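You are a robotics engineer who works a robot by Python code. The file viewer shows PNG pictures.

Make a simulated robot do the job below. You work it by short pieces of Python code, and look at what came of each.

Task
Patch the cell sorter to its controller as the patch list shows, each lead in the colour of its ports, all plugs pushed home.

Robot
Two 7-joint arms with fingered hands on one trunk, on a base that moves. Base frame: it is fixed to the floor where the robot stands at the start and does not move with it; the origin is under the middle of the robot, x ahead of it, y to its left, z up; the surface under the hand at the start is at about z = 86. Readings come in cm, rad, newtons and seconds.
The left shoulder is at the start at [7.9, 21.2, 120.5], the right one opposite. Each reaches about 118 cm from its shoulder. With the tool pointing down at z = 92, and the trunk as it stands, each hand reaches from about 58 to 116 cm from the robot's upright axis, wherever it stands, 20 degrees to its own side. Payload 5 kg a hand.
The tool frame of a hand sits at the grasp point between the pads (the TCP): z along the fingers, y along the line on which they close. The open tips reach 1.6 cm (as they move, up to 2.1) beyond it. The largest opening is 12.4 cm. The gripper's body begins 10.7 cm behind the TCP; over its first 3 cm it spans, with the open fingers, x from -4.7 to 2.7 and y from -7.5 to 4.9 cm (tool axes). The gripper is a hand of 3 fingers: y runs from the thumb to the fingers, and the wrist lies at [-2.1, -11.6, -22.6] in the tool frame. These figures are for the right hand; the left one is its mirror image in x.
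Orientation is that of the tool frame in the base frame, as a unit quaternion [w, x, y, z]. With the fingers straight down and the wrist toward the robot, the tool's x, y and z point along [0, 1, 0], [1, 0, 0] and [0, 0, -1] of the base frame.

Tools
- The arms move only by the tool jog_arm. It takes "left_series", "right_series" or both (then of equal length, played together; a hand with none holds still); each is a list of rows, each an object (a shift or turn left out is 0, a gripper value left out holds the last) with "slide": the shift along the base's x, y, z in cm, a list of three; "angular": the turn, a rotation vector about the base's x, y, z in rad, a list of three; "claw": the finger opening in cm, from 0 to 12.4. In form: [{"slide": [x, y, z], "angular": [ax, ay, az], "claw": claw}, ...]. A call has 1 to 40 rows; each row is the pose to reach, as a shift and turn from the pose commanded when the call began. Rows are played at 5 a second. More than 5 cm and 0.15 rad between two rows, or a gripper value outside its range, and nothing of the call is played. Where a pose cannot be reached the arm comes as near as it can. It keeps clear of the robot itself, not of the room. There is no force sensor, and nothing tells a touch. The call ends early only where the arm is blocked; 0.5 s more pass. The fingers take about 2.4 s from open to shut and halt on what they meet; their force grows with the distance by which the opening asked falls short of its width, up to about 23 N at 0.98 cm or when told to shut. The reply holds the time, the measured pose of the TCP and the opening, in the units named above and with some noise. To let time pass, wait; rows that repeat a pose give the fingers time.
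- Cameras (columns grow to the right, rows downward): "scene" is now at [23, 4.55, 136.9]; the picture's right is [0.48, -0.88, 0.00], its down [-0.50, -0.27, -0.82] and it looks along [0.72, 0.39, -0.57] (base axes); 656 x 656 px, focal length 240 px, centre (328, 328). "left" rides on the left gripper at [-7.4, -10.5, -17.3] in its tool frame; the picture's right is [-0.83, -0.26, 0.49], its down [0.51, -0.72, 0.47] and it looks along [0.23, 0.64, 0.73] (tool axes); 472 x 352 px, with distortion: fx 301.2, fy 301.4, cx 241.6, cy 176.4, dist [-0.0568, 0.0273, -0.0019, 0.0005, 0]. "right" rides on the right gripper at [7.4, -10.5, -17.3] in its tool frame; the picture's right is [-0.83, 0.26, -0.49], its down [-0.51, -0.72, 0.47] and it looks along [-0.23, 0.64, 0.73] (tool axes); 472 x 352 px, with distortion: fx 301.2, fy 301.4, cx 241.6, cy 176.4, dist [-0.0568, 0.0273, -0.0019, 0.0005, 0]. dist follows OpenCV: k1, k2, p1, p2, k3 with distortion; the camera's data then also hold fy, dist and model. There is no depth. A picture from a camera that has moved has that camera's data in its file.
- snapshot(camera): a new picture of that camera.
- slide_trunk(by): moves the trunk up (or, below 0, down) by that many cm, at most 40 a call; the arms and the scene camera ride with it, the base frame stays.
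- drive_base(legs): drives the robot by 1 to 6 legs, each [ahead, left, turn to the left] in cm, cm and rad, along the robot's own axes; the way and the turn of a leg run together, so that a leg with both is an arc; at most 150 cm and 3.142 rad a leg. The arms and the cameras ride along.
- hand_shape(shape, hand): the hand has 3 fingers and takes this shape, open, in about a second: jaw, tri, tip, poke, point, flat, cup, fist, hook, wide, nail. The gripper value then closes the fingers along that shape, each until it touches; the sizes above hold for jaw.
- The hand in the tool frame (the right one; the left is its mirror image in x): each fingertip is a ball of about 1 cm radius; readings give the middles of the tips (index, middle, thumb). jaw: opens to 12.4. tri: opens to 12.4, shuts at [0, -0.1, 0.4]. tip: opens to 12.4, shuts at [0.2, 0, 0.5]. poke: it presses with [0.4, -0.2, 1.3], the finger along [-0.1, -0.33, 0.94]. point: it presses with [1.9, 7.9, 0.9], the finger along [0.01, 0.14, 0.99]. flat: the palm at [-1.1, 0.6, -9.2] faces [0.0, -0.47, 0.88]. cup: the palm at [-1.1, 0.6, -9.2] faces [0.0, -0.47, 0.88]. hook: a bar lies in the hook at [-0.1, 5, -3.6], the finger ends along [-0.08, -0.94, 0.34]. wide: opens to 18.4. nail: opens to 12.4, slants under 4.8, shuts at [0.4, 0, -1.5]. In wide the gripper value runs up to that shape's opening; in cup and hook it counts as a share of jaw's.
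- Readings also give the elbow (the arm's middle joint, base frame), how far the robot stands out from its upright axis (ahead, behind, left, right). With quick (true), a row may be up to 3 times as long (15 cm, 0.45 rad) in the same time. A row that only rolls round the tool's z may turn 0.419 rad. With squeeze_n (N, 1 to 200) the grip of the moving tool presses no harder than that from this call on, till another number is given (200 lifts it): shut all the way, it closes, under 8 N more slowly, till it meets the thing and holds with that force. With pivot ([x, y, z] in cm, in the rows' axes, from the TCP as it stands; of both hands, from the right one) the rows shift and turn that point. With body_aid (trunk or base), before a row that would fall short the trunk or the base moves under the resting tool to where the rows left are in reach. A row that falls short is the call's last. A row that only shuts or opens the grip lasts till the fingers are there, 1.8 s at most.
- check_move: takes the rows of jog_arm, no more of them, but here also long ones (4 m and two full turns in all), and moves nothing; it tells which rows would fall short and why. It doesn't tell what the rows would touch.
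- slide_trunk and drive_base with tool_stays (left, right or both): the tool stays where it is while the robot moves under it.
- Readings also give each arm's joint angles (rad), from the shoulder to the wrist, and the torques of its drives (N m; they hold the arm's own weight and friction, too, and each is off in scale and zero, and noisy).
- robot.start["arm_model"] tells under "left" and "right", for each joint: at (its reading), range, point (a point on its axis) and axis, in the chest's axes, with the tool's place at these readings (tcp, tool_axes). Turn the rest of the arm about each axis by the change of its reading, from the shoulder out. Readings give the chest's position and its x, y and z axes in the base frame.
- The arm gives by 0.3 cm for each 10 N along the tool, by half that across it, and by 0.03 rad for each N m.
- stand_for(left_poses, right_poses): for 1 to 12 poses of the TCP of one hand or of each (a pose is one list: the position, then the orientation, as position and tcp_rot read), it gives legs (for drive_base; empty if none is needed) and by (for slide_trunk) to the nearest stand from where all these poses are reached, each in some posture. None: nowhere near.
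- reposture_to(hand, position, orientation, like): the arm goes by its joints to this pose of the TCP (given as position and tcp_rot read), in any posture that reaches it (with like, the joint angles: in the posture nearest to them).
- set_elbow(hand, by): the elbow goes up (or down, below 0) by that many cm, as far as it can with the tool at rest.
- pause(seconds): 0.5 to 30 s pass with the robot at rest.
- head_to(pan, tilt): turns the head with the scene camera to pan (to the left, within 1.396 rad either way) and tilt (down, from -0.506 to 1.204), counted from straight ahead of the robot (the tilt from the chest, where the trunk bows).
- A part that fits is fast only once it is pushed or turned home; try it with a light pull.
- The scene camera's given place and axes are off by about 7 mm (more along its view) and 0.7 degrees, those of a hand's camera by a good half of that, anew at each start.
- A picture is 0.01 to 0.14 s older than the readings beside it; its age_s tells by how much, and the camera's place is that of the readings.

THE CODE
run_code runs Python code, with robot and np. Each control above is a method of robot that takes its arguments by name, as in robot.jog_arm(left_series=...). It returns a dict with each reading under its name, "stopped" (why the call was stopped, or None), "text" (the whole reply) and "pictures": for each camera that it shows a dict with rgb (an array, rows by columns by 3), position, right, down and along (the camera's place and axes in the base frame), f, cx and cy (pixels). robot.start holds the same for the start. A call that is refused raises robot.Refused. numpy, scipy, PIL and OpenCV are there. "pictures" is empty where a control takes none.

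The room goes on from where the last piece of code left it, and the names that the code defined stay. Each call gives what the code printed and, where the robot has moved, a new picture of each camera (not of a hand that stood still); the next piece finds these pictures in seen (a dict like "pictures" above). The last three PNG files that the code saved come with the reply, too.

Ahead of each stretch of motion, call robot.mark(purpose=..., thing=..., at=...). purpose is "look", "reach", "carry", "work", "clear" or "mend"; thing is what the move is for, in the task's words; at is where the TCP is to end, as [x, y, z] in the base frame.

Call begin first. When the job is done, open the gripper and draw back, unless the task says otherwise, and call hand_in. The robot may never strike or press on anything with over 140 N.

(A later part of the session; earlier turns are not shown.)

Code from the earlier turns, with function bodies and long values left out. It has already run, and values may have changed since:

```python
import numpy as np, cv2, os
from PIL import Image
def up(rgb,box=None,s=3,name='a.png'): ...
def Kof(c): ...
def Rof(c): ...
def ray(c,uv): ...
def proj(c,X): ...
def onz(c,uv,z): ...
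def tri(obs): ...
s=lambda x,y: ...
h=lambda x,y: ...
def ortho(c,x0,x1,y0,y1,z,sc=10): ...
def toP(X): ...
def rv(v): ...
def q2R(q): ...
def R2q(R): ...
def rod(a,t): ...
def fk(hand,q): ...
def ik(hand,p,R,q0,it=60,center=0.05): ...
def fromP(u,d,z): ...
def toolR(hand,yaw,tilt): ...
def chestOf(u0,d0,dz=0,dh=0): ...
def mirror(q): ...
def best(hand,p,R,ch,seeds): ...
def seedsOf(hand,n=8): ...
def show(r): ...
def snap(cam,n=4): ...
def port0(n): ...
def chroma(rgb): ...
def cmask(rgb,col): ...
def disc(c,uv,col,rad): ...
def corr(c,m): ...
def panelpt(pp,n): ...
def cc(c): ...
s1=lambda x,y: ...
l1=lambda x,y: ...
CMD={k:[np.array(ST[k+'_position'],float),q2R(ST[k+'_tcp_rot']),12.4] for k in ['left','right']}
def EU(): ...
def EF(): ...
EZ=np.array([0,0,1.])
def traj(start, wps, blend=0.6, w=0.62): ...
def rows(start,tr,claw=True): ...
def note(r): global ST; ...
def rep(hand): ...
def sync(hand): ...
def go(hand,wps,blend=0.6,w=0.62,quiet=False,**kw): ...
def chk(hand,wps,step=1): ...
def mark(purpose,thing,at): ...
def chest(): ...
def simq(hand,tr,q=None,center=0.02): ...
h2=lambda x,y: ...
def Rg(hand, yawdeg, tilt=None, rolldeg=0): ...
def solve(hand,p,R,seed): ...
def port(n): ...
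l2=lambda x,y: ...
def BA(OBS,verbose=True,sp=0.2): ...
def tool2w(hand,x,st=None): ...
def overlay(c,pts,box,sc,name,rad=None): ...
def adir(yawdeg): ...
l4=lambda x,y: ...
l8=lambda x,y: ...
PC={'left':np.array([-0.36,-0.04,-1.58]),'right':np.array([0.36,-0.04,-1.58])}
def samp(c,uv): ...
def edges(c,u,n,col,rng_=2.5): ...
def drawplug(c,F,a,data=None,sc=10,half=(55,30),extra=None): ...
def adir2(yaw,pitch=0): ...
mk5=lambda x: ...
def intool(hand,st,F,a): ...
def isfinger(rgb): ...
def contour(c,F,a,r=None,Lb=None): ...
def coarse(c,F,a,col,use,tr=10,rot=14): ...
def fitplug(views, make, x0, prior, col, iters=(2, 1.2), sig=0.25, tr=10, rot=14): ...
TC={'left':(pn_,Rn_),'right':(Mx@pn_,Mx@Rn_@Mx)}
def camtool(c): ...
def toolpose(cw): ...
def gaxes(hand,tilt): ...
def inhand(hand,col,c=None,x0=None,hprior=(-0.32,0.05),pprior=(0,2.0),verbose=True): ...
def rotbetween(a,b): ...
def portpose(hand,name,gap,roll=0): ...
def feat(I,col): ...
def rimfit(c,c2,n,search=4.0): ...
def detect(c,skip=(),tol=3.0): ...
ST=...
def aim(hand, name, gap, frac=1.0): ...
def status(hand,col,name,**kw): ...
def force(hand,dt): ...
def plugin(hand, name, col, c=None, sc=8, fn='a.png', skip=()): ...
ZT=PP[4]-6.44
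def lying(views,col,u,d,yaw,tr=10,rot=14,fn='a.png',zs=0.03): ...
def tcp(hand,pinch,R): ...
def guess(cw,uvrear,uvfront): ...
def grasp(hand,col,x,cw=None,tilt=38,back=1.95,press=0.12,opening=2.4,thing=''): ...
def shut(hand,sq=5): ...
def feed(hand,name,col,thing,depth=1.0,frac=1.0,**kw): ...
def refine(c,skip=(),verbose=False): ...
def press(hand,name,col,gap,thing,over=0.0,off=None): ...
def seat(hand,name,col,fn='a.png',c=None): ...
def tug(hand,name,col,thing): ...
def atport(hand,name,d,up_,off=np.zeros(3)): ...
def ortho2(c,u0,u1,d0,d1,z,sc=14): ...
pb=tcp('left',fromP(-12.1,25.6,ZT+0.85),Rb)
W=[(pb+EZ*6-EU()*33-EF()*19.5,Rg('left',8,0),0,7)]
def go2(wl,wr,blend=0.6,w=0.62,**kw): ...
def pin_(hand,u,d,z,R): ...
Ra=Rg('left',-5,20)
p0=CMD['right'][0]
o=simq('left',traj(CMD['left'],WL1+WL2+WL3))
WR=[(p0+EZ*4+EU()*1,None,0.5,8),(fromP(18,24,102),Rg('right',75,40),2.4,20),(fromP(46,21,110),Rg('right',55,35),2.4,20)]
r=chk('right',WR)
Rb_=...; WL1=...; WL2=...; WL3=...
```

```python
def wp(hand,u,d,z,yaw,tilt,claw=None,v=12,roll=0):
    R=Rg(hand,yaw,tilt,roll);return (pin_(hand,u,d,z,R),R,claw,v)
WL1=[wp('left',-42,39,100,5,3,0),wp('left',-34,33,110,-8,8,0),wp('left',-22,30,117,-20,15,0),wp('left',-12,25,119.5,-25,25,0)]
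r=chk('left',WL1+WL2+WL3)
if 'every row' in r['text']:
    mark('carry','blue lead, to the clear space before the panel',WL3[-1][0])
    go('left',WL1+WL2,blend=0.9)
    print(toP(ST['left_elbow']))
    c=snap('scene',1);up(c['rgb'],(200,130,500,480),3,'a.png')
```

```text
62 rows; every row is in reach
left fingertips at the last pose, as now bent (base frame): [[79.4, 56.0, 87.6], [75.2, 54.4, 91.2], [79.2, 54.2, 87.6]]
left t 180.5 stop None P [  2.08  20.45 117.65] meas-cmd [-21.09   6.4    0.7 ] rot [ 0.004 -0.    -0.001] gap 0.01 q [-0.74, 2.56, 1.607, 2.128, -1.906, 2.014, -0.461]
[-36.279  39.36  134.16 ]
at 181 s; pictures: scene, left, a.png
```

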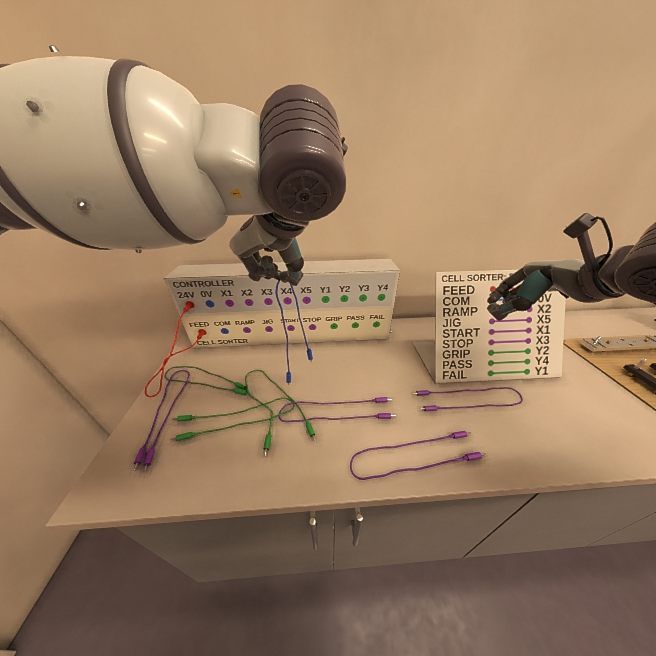

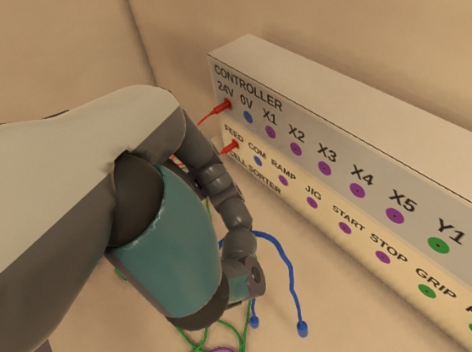

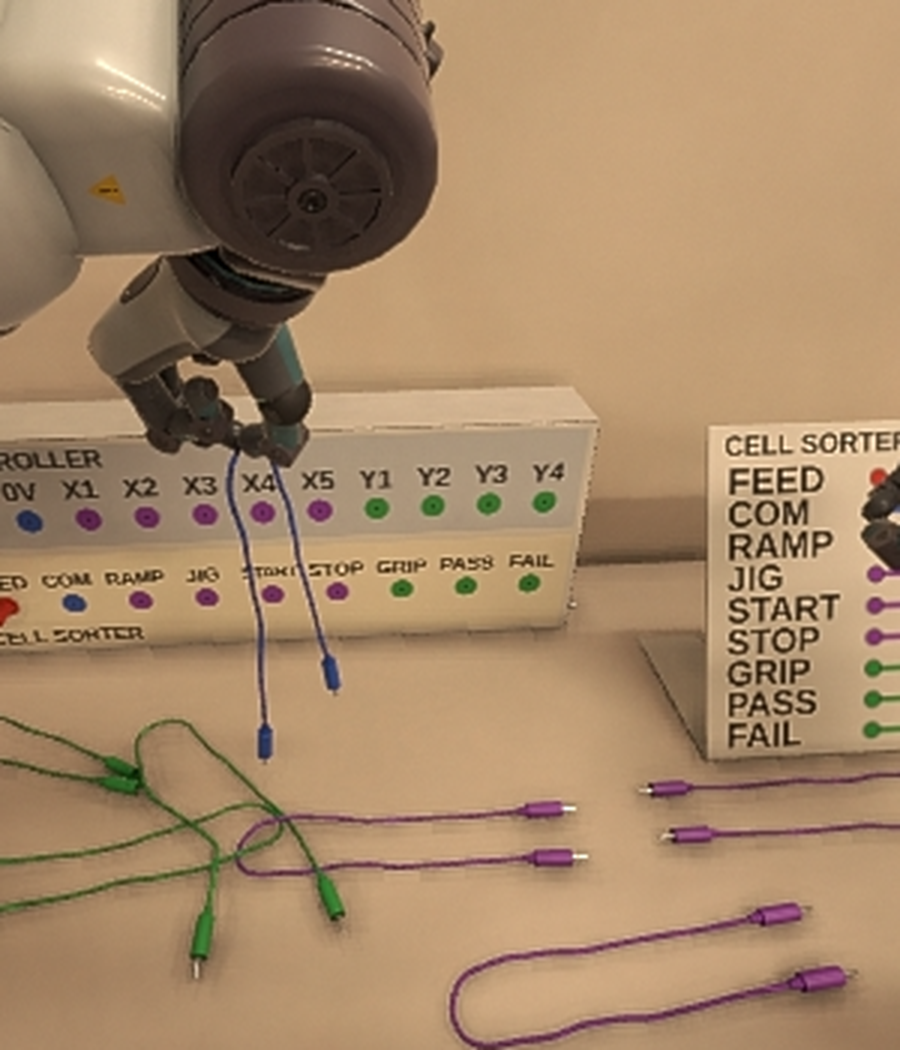

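```python
import inspect
sync('left')
def go(hand,wps,blend=0.6,w=0.62,quiet=False,**kw):
    tr=traj(CMD[hand],wps,blend,w)
    chunks=[tr] if len(tr)<=40 else [tr[:len(tr)//2],tr[len(tr)//2:]]
    for t in chunks:
        r=robot.jog_arm(**{hand+'_series':rows(CMD[hand],t)},**kw);note(r)
        CMD[hand]=[t[-1][0].copy(),t[-1][1].copy(),t[-1][2]]
        short=[k for k in r if 'out of reach' in k or 'short' in k]
        if not quiet or r['stopped'] or short: rep(hand)
        if r['stopped'] or short:
            print('!!',r['stopped'],[(k,r[k]) for k in short]);sync(hand);return False
    return True
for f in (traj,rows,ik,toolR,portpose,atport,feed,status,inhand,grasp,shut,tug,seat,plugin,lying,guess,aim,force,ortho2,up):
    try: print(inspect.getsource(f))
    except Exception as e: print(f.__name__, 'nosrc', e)
cs=refine(snap('scene',4))
from PIL import Image
Image.fromarray(cs['rgb']).resize((1312,1312),Image.LANCZOS).save('s.png')
cl=snap('left',3);Image.fromarray(cl['rgb']).resize((944,704),Image.LANCZOS).save('l.png')
```

```text
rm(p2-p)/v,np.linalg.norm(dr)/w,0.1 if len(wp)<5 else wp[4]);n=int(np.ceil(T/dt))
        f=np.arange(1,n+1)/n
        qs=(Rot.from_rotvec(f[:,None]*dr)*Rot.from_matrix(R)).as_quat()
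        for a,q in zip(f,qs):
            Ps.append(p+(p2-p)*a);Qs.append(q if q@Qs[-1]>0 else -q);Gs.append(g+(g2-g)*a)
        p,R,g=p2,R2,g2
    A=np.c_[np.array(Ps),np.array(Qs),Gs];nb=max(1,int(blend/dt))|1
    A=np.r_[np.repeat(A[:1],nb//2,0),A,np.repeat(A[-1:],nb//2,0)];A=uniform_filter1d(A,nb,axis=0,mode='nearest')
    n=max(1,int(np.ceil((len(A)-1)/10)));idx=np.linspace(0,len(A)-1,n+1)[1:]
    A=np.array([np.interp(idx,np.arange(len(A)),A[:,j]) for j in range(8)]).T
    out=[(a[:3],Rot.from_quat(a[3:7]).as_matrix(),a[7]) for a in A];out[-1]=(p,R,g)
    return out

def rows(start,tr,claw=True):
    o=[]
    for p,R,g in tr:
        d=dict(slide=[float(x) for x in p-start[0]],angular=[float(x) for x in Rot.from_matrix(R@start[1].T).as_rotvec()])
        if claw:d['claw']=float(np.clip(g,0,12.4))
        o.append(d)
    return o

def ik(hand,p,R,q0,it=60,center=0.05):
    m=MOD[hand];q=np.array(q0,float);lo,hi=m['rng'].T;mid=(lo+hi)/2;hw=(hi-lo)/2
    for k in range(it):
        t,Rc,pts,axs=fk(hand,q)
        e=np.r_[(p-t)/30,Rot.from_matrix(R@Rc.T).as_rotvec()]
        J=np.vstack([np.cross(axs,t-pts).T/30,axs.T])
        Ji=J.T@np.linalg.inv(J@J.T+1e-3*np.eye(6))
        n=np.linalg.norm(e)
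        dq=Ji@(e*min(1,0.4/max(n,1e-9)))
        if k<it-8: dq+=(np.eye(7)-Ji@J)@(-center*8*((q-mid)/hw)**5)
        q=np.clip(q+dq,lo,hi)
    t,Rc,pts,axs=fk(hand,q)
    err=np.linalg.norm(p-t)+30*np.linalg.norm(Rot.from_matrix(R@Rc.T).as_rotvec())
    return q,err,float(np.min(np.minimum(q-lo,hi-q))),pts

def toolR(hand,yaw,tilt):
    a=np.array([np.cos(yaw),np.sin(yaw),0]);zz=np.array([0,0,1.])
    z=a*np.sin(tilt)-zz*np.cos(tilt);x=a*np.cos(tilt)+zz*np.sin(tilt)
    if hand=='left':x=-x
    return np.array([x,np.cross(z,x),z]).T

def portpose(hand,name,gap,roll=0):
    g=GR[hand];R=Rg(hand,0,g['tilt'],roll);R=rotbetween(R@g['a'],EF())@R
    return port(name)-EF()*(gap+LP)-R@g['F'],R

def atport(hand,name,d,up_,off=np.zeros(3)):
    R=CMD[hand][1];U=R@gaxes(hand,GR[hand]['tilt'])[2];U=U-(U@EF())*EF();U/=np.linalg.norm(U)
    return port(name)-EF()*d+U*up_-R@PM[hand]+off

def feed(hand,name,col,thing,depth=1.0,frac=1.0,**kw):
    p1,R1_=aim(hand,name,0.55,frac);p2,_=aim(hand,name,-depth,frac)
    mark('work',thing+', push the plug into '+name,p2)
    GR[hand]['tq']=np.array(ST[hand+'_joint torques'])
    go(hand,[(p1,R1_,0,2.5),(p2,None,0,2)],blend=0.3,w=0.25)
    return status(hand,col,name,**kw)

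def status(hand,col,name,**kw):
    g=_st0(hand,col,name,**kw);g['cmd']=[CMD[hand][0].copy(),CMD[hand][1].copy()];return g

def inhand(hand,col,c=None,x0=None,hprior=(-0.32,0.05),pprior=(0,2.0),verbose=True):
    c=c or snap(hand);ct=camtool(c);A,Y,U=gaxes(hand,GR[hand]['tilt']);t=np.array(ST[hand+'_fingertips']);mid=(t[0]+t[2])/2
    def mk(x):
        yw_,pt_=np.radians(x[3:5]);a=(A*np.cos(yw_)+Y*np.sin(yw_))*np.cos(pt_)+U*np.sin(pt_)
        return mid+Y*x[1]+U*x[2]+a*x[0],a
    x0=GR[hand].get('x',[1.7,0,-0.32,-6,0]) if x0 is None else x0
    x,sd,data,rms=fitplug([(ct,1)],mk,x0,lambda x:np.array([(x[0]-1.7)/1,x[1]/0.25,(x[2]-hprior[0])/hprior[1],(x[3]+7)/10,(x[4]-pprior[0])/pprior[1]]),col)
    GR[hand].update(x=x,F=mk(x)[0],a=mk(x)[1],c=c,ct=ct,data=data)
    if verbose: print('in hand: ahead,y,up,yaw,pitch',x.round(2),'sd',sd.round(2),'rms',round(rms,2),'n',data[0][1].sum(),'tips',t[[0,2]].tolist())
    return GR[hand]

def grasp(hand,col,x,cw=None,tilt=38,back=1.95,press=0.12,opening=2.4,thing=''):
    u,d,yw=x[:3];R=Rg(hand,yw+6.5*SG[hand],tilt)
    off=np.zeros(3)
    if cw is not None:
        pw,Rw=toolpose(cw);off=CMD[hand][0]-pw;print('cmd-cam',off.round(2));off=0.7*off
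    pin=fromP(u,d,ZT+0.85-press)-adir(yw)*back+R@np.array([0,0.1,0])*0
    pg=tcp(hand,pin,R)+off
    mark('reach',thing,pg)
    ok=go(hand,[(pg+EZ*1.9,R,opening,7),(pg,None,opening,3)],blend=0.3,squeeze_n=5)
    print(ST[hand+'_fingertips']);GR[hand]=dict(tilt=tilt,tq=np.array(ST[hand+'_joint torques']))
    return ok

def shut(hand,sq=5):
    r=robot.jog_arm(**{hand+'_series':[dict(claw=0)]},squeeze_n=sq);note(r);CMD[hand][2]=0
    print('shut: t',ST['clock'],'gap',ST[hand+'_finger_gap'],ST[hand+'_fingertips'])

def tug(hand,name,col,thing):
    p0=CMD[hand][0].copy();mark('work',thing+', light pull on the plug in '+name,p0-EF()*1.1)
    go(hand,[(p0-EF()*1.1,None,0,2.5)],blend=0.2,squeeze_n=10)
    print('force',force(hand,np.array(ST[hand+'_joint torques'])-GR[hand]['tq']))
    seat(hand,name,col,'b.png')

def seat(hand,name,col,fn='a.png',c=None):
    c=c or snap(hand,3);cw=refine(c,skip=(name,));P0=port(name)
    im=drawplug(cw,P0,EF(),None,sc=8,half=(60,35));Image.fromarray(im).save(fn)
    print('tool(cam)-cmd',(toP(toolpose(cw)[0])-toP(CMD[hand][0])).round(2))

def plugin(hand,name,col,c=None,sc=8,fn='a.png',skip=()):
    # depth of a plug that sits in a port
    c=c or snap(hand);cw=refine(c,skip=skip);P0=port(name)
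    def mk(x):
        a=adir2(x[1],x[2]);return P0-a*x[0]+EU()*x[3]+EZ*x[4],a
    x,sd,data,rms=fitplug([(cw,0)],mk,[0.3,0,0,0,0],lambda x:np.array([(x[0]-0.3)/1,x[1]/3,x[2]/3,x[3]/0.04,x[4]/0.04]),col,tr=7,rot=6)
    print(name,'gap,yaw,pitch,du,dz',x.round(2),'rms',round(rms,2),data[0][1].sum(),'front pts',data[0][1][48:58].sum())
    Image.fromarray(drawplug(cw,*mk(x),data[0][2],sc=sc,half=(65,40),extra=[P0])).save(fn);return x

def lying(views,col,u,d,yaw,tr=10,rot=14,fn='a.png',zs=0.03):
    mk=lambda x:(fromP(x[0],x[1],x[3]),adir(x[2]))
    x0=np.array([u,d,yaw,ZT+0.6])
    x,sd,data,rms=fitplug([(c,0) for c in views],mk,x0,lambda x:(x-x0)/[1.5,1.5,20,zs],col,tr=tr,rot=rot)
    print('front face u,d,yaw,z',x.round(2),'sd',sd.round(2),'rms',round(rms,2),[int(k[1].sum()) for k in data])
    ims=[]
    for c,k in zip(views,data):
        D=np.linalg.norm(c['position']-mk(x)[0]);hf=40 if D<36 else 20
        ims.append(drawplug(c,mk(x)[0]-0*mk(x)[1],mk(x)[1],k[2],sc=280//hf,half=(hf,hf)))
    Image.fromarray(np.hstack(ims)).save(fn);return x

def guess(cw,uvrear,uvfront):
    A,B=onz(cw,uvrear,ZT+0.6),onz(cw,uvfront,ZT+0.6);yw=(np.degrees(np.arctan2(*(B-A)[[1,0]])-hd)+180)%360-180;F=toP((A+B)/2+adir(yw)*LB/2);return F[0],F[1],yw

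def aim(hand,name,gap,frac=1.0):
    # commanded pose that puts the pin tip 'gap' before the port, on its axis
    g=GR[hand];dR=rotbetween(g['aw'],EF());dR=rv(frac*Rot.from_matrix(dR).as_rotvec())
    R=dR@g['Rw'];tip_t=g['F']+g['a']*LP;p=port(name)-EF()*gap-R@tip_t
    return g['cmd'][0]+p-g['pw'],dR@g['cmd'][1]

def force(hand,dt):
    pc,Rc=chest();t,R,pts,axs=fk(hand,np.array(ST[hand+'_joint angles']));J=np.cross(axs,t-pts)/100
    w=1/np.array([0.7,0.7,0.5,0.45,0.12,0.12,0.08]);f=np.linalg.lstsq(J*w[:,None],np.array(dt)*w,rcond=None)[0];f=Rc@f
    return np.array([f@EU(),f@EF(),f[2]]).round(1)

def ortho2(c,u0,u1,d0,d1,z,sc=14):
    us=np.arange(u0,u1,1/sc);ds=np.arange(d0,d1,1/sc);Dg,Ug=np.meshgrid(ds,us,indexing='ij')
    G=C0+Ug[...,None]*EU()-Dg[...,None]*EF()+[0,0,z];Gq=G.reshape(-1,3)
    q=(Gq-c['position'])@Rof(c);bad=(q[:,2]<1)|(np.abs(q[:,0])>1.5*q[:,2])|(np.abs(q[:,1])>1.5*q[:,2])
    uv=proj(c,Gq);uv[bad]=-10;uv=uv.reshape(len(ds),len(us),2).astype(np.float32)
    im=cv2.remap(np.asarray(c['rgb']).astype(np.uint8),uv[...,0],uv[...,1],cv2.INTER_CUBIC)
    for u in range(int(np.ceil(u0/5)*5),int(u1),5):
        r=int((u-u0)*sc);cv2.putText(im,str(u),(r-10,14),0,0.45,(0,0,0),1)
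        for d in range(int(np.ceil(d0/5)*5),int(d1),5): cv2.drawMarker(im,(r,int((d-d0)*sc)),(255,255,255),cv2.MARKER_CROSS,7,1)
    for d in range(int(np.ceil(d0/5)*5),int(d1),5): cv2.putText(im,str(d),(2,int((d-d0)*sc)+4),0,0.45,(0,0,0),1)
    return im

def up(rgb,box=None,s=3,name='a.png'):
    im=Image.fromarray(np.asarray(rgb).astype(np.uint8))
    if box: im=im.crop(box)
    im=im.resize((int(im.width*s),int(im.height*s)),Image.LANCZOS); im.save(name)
at 182 s; pictures: s.png, l.png
```

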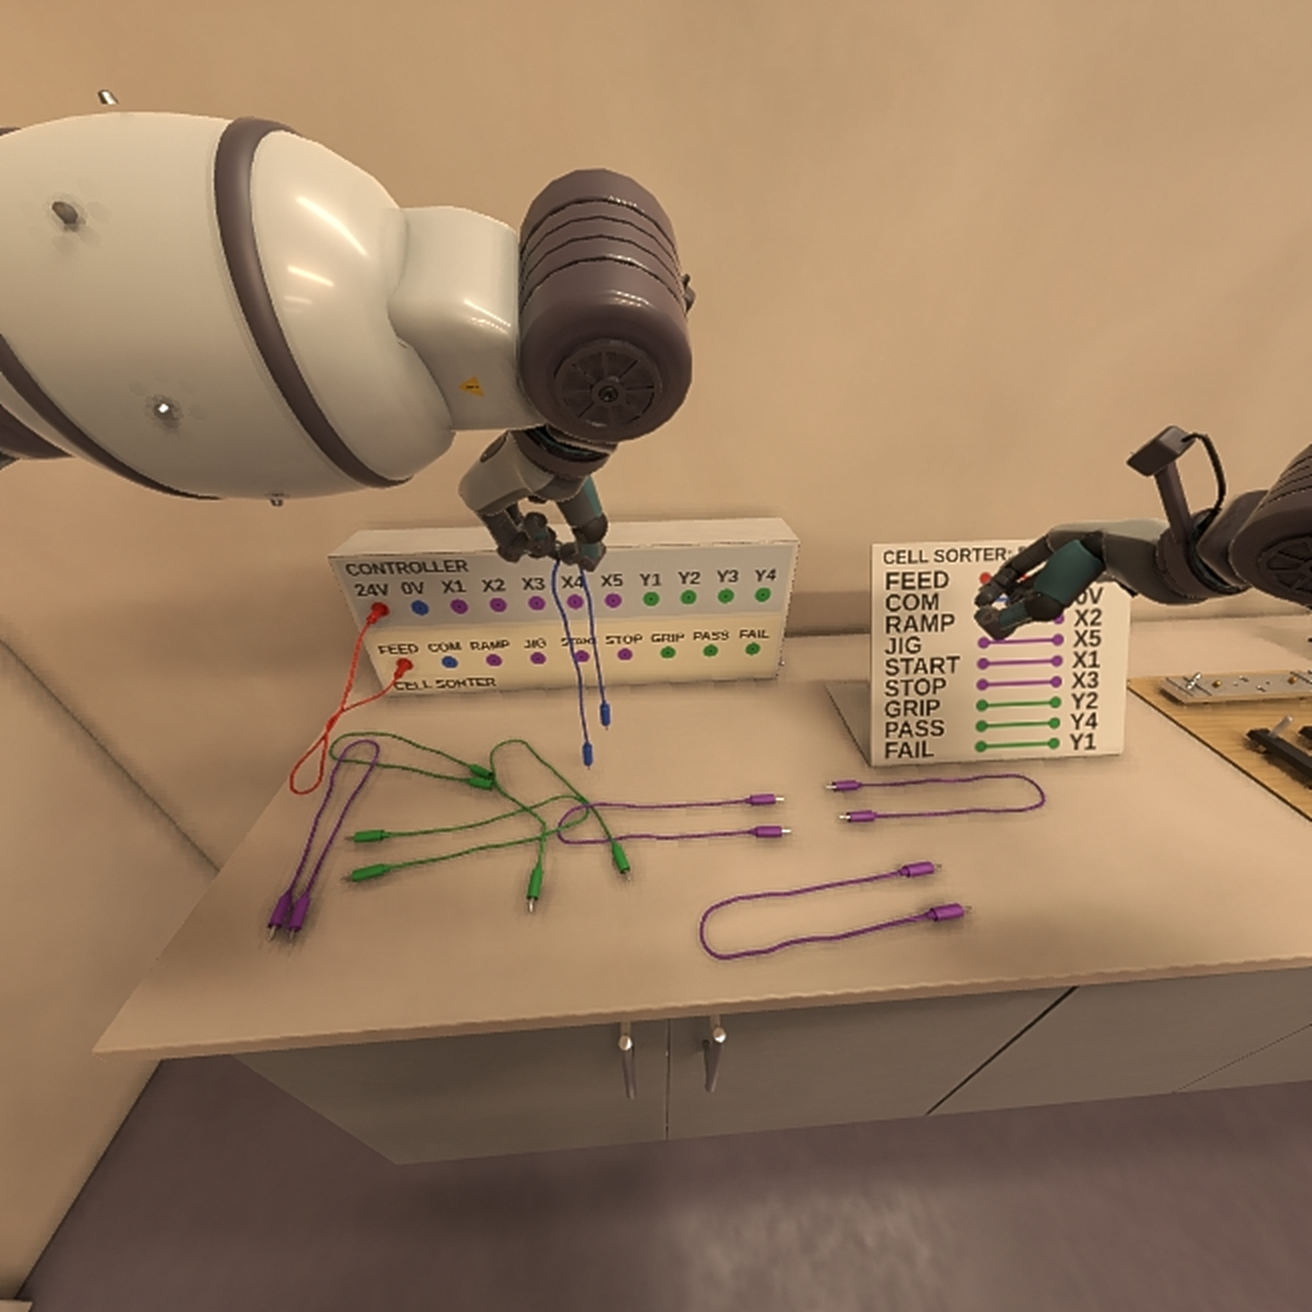

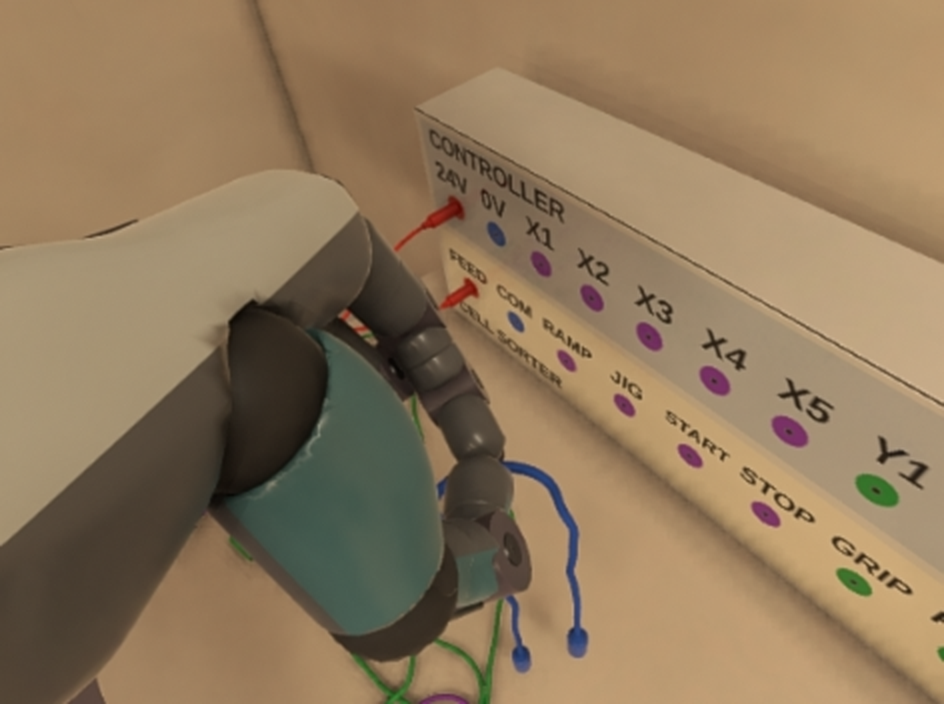

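```python
cw=refine(cl)
for a,b in [((587/2,755/2),(521/2,658/2)),((605/2,714/2),(578/2,641/2))]:
    X,e=tri([(cs,np.array(a)-0.25),(cw,np.array(b)-0.25)]);print(toP(X).round(1),e)
pc,Rc=chest();q0=np.array(ST['left_joint angles'])
def W(hand,q):
    t,R,pts,axs=fk(hand,q);return toP(pc+Rc@t),[toP(pc+Rc@p) for p in pts],Rc@R
print([p.round(0).tolist() for p in W('left',q0)[1]])
for tgt in [(22,16,118,-25,30),(22,25,125,-25,30),(10,20,118,-60,30)]:
    p,R,_,_=wp('left',*tgt)
    q1,e,pts=solve('left',p,R,[2.2,0.5,-2.05,1.9,-2.2,1.7,0]);print(tgt,q1.round(2),round(e,2),toP(pts[3]).round(0))
    for f in np.linspace(0,1,7): print('   ',W('left',q0+(q1-q0)*f)[0].round(0))
Image.fromarray(ortho2(cs,-45,45,-2,50,ZT+0.3,14)).save('o.png')
```

```text
[ 1.8 20.3 91.2] [0.0, 0.1]
[ 4.4 17.4 95.5] [0.1, 0.2]
[[-5.0, 80.0, 121.0], [-14.0, 79.0, 121.0], [-21.0, 68.0, 125.0], [-36.0, 39.0, 134.0], [-22.0, 36.0, 136.0], [8.0, 36.0, 137.0], [5.0, 33.0, 133.0]]
(22, 16, 118, -25, 30) [ 2.61  0.13 -1.82  1.77 -1.78  1.74 -0.27] 0.0 [-16.  38. 144.]
    [  2.  21. 118.]
    [-32.  19. 127.]
    [-54.  28. 120.]
    [-48.  24. 104.]
    [-20.  13. 102.]
    [ 10.  13. 111.]
    [ 22.  16. 116.]
(22, 25, 125, -25, 30) [ 2.74  0.14 -1.72  1.9  -1.61  1.82 -0.2 ] 0.0 [-16.  41. 150.]
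    [  2.  21. 118.]
    [-31.  20. 128.]
    [-51.  29. 123.]
    [-45.  26. 110.]
    [-18.  16. 111.]
    [ 10.  19. 120.]
    [ 22.  25. 123.]
(10, 20, 118, -60, 30) [ 2.37  0.65 -1.55  2.18 -2.07  1.53 -0.88] 0.0 [-39.  41. 133.]
    [  2.  21. 118.]
    [-25.  19. 126.]
    [-45.  26. 126.]
    [-48.  27. 115.]
    [-33.  20. 109.]
    [ -8.  16. 113.]
    [ 10.  20. 116.]
at 182 s; pictures: o.png
```

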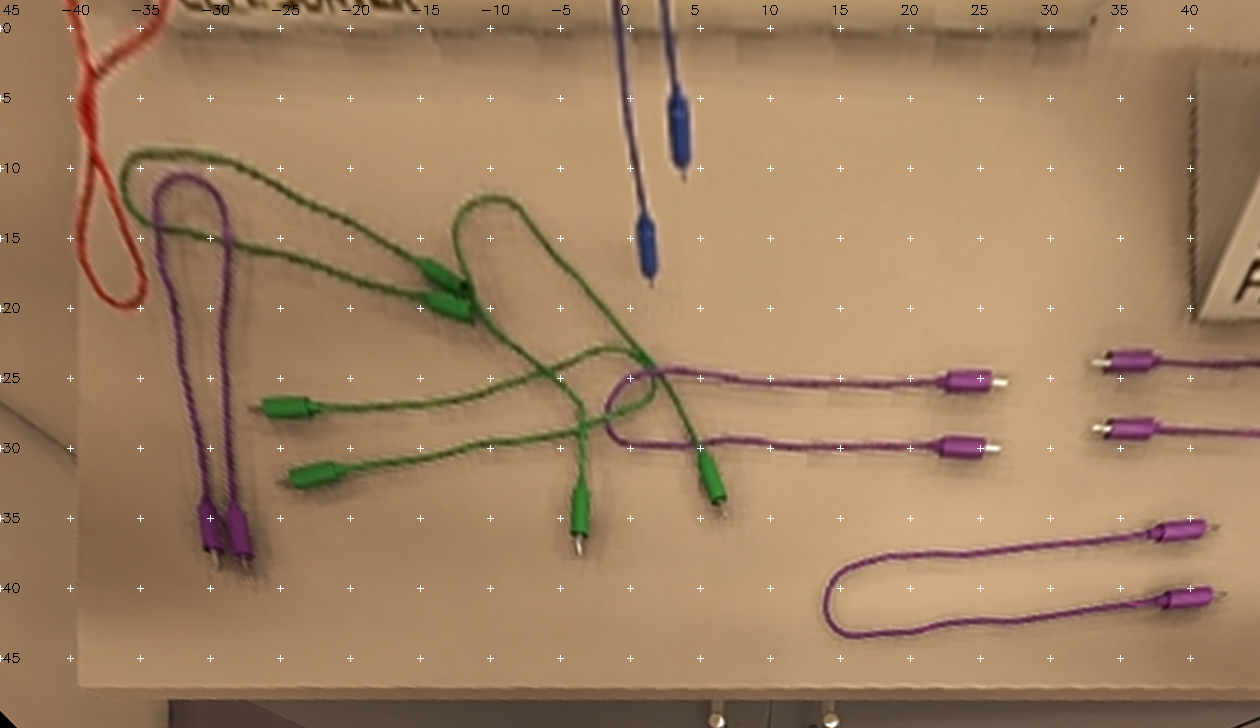

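```python
for uv in [(22/2,1300/2),(90/2,1180/2),(160/2,1068/2)]: print(toP(onz(cs,uv,0)).round(0))
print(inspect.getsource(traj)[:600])
def show(hand,wps,every=3,q=None):
    tr=traj(CMD[hand],wps);o=simq(hand,tr,q)
    for i in list(range(0,len(tr),every))+[len(tr)-1]:
        q,e,mg,pts=o[i];print(i,toP(tr[i][0]).round(0),q.round(2),'e',round(e,2),'mg',round(mg,2),'elb',toP(pts[3]).round(0),'wr',toP(pts[5]).round(0))
    return o
print(toP(CMD['left'][0]+CMD['left'][1]@PC['left']))
W1=[wp('left',1,14,115,-45,30),wp('left',-1,13,110.5,-55,30),wp('left',-9,12.5,104,-65,28),wp('left',-18,12,96,-70,25),wp('left',-23,11.5,89.5,-70,25)]
o=show('left',W1);chk('left',W1)
```

```text
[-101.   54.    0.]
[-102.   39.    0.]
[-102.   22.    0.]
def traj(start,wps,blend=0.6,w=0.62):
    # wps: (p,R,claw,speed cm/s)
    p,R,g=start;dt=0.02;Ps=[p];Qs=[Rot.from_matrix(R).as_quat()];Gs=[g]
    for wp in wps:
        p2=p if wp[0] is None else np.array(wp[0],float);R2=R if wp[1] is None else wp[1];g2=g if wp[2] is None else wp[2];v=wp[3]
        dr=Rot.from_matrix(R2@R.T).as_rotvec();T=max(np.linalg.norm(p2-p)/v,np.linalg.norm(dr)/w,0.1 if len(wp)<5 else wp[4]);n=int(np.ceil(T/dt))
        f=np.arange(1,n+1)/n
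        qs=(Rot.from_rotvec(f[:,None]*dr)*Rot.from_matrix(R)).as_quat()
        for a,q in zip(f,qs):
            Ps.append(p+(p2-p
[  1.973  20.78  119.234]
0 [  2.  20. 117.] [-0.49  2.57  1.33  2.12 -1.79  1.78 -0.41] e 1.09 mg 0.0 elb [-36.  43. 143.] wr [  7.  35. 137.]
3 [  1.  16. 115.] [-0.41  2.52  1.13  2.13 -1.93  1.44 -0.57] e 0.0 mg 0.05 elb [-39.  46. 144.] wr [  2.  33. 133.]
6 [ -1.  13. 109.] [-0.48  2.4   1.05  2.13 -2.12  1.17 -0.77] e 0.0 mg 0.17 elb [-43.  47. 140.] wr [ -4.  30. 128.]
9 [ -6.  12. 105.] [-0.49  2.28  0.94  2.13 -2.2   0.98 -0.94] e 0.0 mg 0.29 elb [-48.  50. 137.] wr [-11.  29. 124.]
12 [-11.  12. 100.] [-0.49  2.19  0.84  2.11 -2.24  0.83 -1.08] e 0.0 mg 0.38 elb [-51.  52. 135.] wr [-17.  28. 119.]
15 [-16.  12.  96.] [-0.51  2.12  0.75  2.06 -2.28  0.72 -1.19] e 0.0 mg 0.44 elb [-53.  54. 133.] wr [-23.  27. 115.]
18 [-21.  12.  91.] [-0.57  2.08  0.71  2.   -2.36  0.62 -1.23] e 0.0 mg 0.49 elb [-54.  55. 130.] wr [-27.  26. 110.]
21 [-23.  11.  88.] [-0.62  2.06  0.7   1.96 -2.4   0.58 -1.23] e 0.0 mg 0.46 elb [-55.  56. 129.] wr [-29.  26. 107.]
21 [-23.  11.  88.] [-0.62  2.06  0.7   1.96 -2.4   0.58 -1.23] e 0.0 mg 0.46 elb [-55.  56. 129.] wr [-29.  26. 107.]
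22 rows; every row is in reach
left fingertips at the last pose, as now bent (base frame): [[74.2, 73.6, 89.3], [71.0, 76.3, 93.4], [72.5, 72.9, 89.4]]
at 182 s; pictures: scene
```

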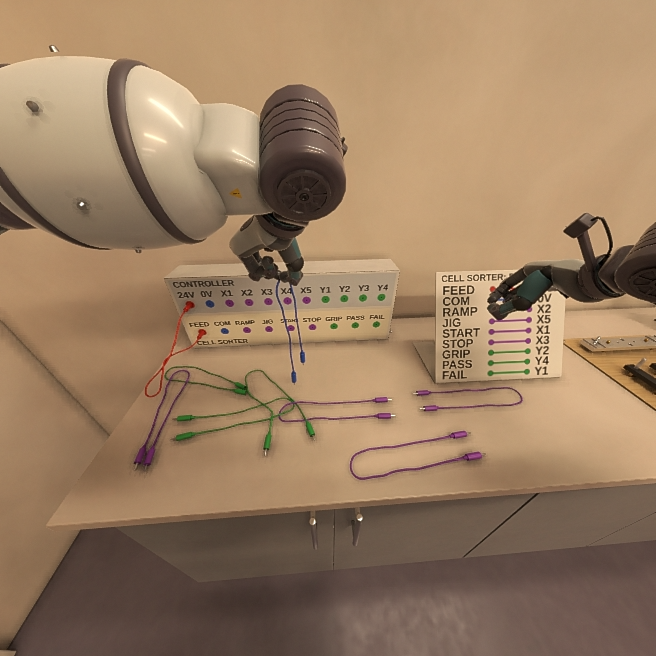

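```python
t=np.array(ST['left_fingertips']);p,R,_,_=W1[-1]
print([(p+R@x).round(1) for x in t])
# hand body points along the planned end pose, for clearance to the red cords
for nm,x in [('cam',TC['left'][0]),('wrist',[2.1,-11.6,-22.6]),('idx knuckle',[0,5,-7]),('thumb base',[0,-7,-12])]:
    print(nm,toP(p+R@np.array(x)).round(1))
```

```text
[array([74.2, 73.4, 89.5]), array([71. , 76.2, 93.6]), array([72.6, 72.7, 89.5])]
cam [-19.8  21.4 106.8]
wrist [-29.5  26.2 107.5]
idx knuckle [-27.2   7.7  94.3]
thumb base [-25.1  19.7  98.8]
at 182 s; pictures: none, as the robot has not moved
```

```python
W1=[wp('left',9,17,119,-60,38),wp('left',20,14,118,-85,48),wp('left',20.5,14,115,-85,46,v=8),wp('left',17,13.5,110,-85,42),wp('left',9,13,103,-85,36),wp('left',0,12.5,96,-85,30),wp('left',-7,12,89.5,-85,25)]
o=show('left',W1);chk('left',W1)
```

```text
0 [  2.  20. 118.] [-0.49  2.57  1.33  2.13 -1.79  1.78 -0.41] e 1.34 mg 0.0 elb [-36.  43. 143.] wr [  7.  36. 137.]
3 [  6.  19. 118.] [-0.39  2.56  1.2   2.17 -1.89  1.46 -0.52] e 0.0 mg 0.01 elb [-37.  46. 146.] wr [  5.  36. 136.]
6 [ 10.  17. 117.] [-0.45  2.49  1.2   2.17 -2.07  1.16 -0.68] e 0.0 mg 0.08 elb [-40.  46. 143.] wr [  2.  34. 134.]
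9 [ 17.  15. 117.] [-0.55  2.51  1.23  2.08 -2.16  0.87 -0.82] e 0.0 mg 0.06 elb [-39.  43. 140.] wr [  3.  30. 132.]
12 [ 21.  14. 115.] [-0.64  2.55  1.25  2.   -2.19  0.7  -0.92] e 0.0 mg 0.02 elb [-37.  41. 137.] wr [  4.  27. 129.]
15 [ 19.  14. 110.] [-0.68  2.53  1.21  2.01 -2.23  0.71 -0.96] e 0.0 mg 0.04 elb [-38.  41. 135.] wr [  3.  27. 125.]
18 [ 14.  13. 105.] [-0.7   2.46  1.14  2.03 -2.26  0.69 -1.02] e 0.0 mg 0.1 elb [-41.  42. 133.] wr [ -1.  26. 121.]
21 [  8.  13. 101.] [-0.71  2.4   1.07  2.04 -2.29  0.67 -1.09] e 0.0 mg 0.17 elb [-43.  43. 132.] wr [ -5.  26. 118.]
24 [ 3. 13. 96.] [-0.71  2.34  0.99  2.03 -2.32  0.63 -1.16] e 0.0 mg 0.23 elb [-46.  45. 131.] wr [-10.  25. 114.]
27 [-2. 12. 92.] [-0.73  2.29  0.92  2.01 -2.36  0.6  -1.23] e 0.0 mg 0.28 elb [-47.  47. 130.] wr [-14.  25. 111.]
30 [-6. 12. 88.] [-0.75  2.26  0.87  1.98 -2.39  0.57 -1.27] e 0.0 mg 0.31 elb [-49.  47. 129.] wr [-17.  25. 108.]
31 [-7. 12. 88.] [-0.75  2.26  0.87  1.98 -2.39  0.57 -1.28] e 0.0 mg 0.31 elb [-49.  47. 128.] wr [-17.  24. 107.]
32 rows; every row is in reach
left fingertips at the last pose, as now bent (base frame): [[78.5, 58.0, 89.3], [76.0, 61.4, 93.4], [76.6, 57.7, 89.4]]
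at 182 s; pictures: scene
```

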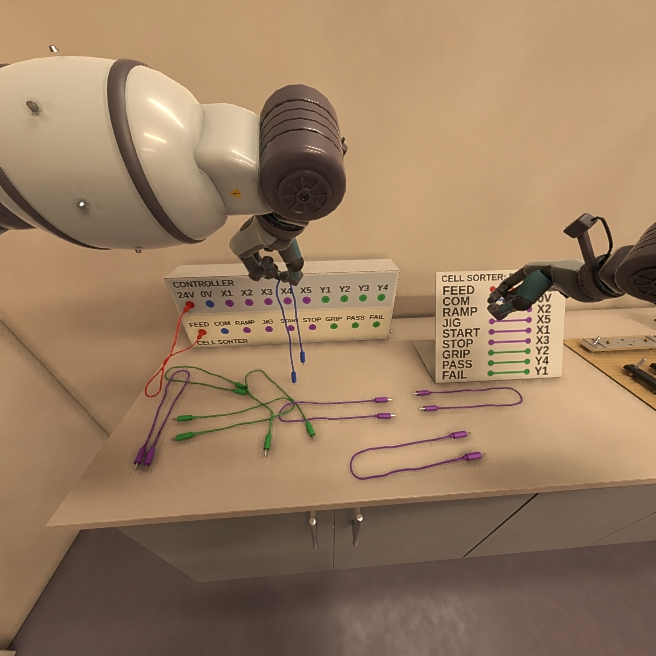

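```python
W1=[wp('left',8,18.5,119.3,-55,36),wp('left',17,17,118.5,-76,44)]
o=show('left',W1);r=chk('left',W1)
if 'every row is in reach' in r['text']:
    mark('carry','blue lead, lay it on the clear strip',W1[-1][0])
    go('left',W1,squeeze_n=10)
    cs=refine(snap('scene',4));cl=snap('left',3)
    up(cs['rgb'],(200,220,480,440),4,'s.png');up(cl['rgb'],None,2,'l.png')
```

```text
0 [  2.  20. 118.] [-0.49  2.57  1.33  2.13 -1.78  1.78 -0.41] e 1.35 mg 0.0 elb [-36.  43. 143.] wr [  7.  36. 137.]
3 [  5.  19. 118.] [-0.38  2.56  1.2   2.18 -1.88  1.47 -0.51] e 0.0 mg 0.01 elb [-37.  46. 146.] wr [  5.  37. 136.]
6 [ 10.  18. 118.] [-0.43  2.5   1.21  2.19 -2.06  1.2  -0.65] e 0.0 mg 0.06 elb [-39.  46. 144.] wr [  3.  36. 134.]
9 [ 16.  17. 117.] [-0.52  2.51  1.24  2.13 -2.16  0.96 -0.76] e 0.0 mg 0.05 elb [-39.  43. 141.] wr [  4.  33. 132.]
11 [ 18.  17. 117.] [-0.55  2.52  1.25  2.11 -2.17  0.9  -0.78] e 0.0 mg 0.04 elb [-38.  43. 140.] wr [  4.  32. 132.]
12 rows; every row is in reach
left fingertips at the last pose, as now bent (base frame): [[80.7, 33.7, 118.5], [77.2, 37.6, 121.0], [79.0, 33.1, 118.3]]
left t 185.2 stop None P [ 17.68  16.87 116.93] meas-cmd [-0.12  0.11 -0.18] rot [-0.003  0.006 -0.004] gap 0.01 q [-0.82, 2.478, 1.55, 2.115, -2.197, 1.087, -0.949]
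at 187 s; pictures: scene, left, s.png, l.png
```

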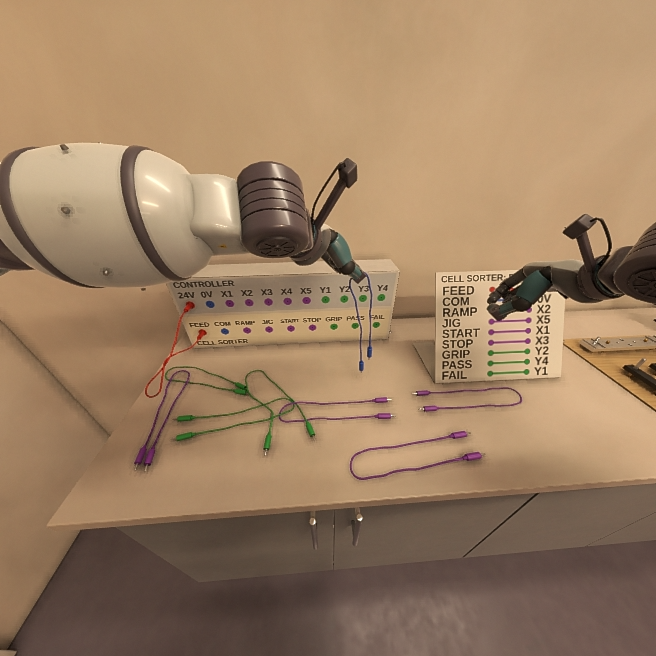

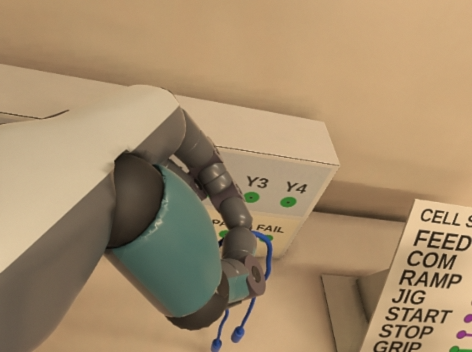

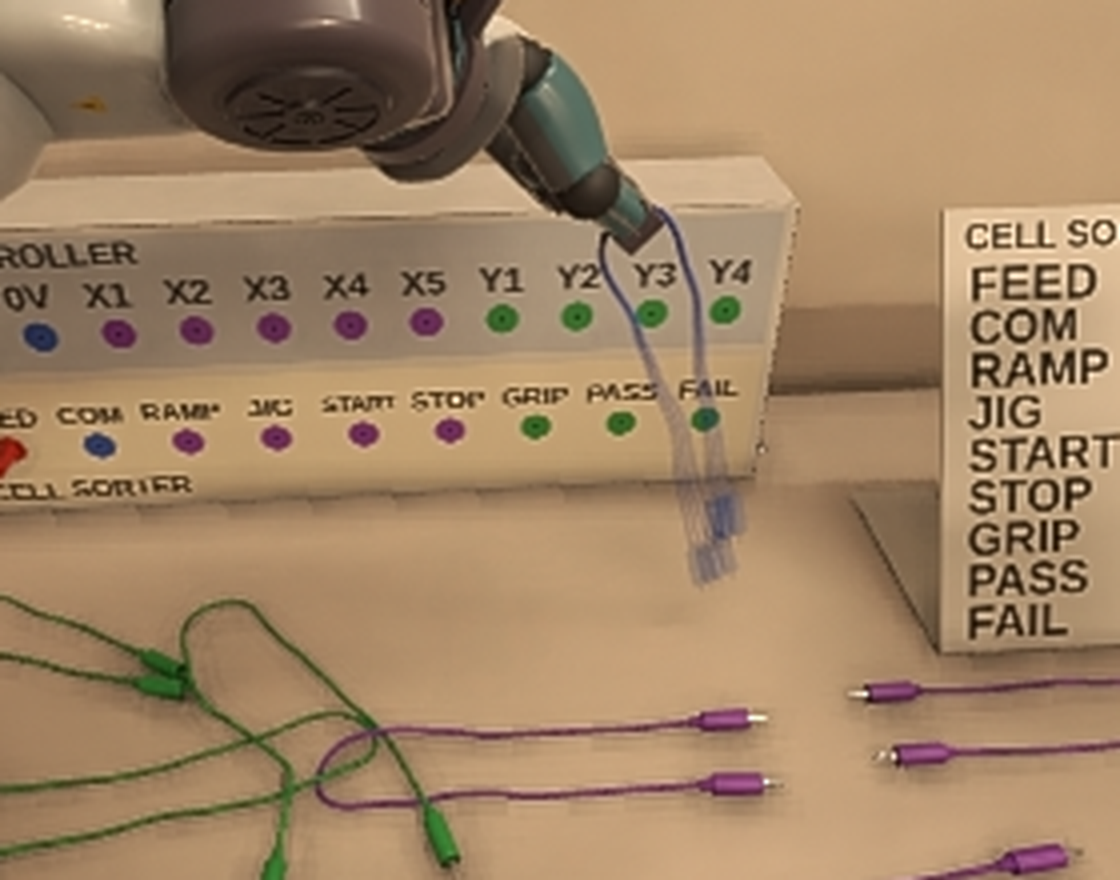

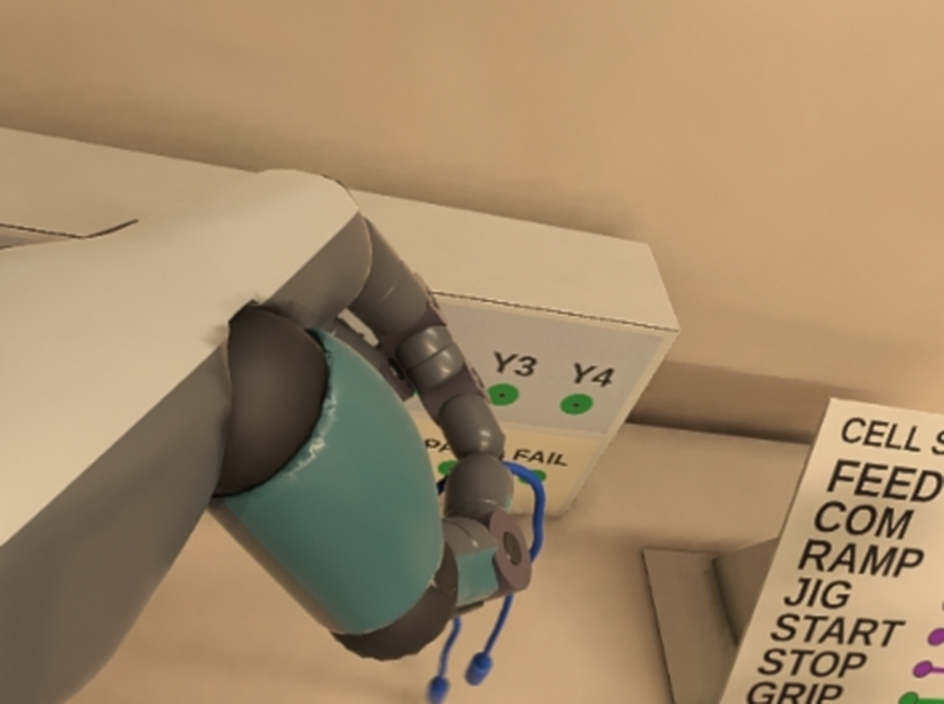

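```python
W1=[wp('left',16.5,17.5,116.2,-76,44,v=5),wp('left',13.5,12,111.8,-68,40,v=8),wp('left',5,11,106,-55,36),wp('left',-3,10.5,98,-42,32),wp('left',-9,9.5,89,-32,28)]
o=show('left',W1);r=chk('left',W1)
if 'every row is in reach' in r['text']:
    mark('carry','blue lead, lay it on the clear strip',W1[-1][0])
    go('left',W1,squeeze_n=10)
    cs=refine(snap('scene',4));cl=snap('left',3)
    Image.fromarray(ortho2(cs,-45,45,-2,50,ZT+0.3,14)).save('o.png')
```

```text
0 [ 18.  17. 117.] [-0.69  2.49  1.4   2.12 -2.19  1.   -0.87] e 0.0 mg 0.08 elb [-39.  41. 135.] wr [  4.  32. 132.]
3 [ 17.  17. 115.] [-0.6   2.51  1.25  2.13 -2.23  0.92 -0.77] e 0.0 mg 0.06 elb [-39.  42. 138.] wr [  4.  32. 130.]
6 [ 16.  14. 112.] [-0.61  2.52  1.2   2.09 -2.25  0.95 -0.74] e 0.0 mg 0.04 elb [-38.  42. 138.] wr [  3.  30. 128.]
9 [ 13.  12. 109.] [-0.63  2.53  1.17  2.06 -2.27  1.01 -0.7 ] e 0.0 mg 0.04 elb [-38.  41. 137.] wr [  3.  29. 125.]
12 [  7.  11. 105.] [-0.63  2.49  1.1   2.09 -2.31  1.1  -0.62] e 0.0 mg 0.07 elb [-39.  42. 136.] wr [  0.  29. 122.]
15 [  2.  10. 101.] [-0.65  2.48  1.02  2.09 -2.34  1.18 -0.52] e 0.0 mg 0.09 elb [-40.  42. 135.] wr [ -2.  29. 118.]
18 [-3. 10. 96.] [-0.67  2.48  0.94  2.08 -2.37  1.23 -0.43] e 0.0 mg 0.09 elb [-40.  42. 134.] wr [ -3.  28. 114.]
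21 [-7.  9. 90.] [-0.73  2.49  0.87  2.02 -2.38  1.26 -0.35] e 0.0 mg 0.08 elb [-40.  41. 132.] wr [ -5.  27. 109.]
24 [-9.  9. 87.] [-0.75  2.5   0.84  1.99 -2.38  1.26 -0.32] e 0.0 mg 0.06 elb [-40.  40. 131.] wr [ -6.  26. 106.]
24 [-9.  9. 87.] [-0.75  2.5   0.84  1.99 -2.38  1.26 -0.32] e 0.0 mg 0.06 elb [-40.  40. 131.] wr [ -6.  26. 106.]
25 rows; every row is in reach
left fingertips at the last pose, as now bent (base frame): [[80.1, 61.3, 88.9], [75.6, 61.4, 92.7], [79.3, 59.7, 88.9]]
left t 193.8 stop None P [-8.98  9.1  87.23] meas-cmd [-0.18 -0.02 -0.21] rot [-0.005  0.002 -0.   ] gap 0.01 q [-0.916, 2.407, 1.066, 1.991, -2.438, 1.375, -0.454]
at 194 s; pictures: scene, left, o.png
```

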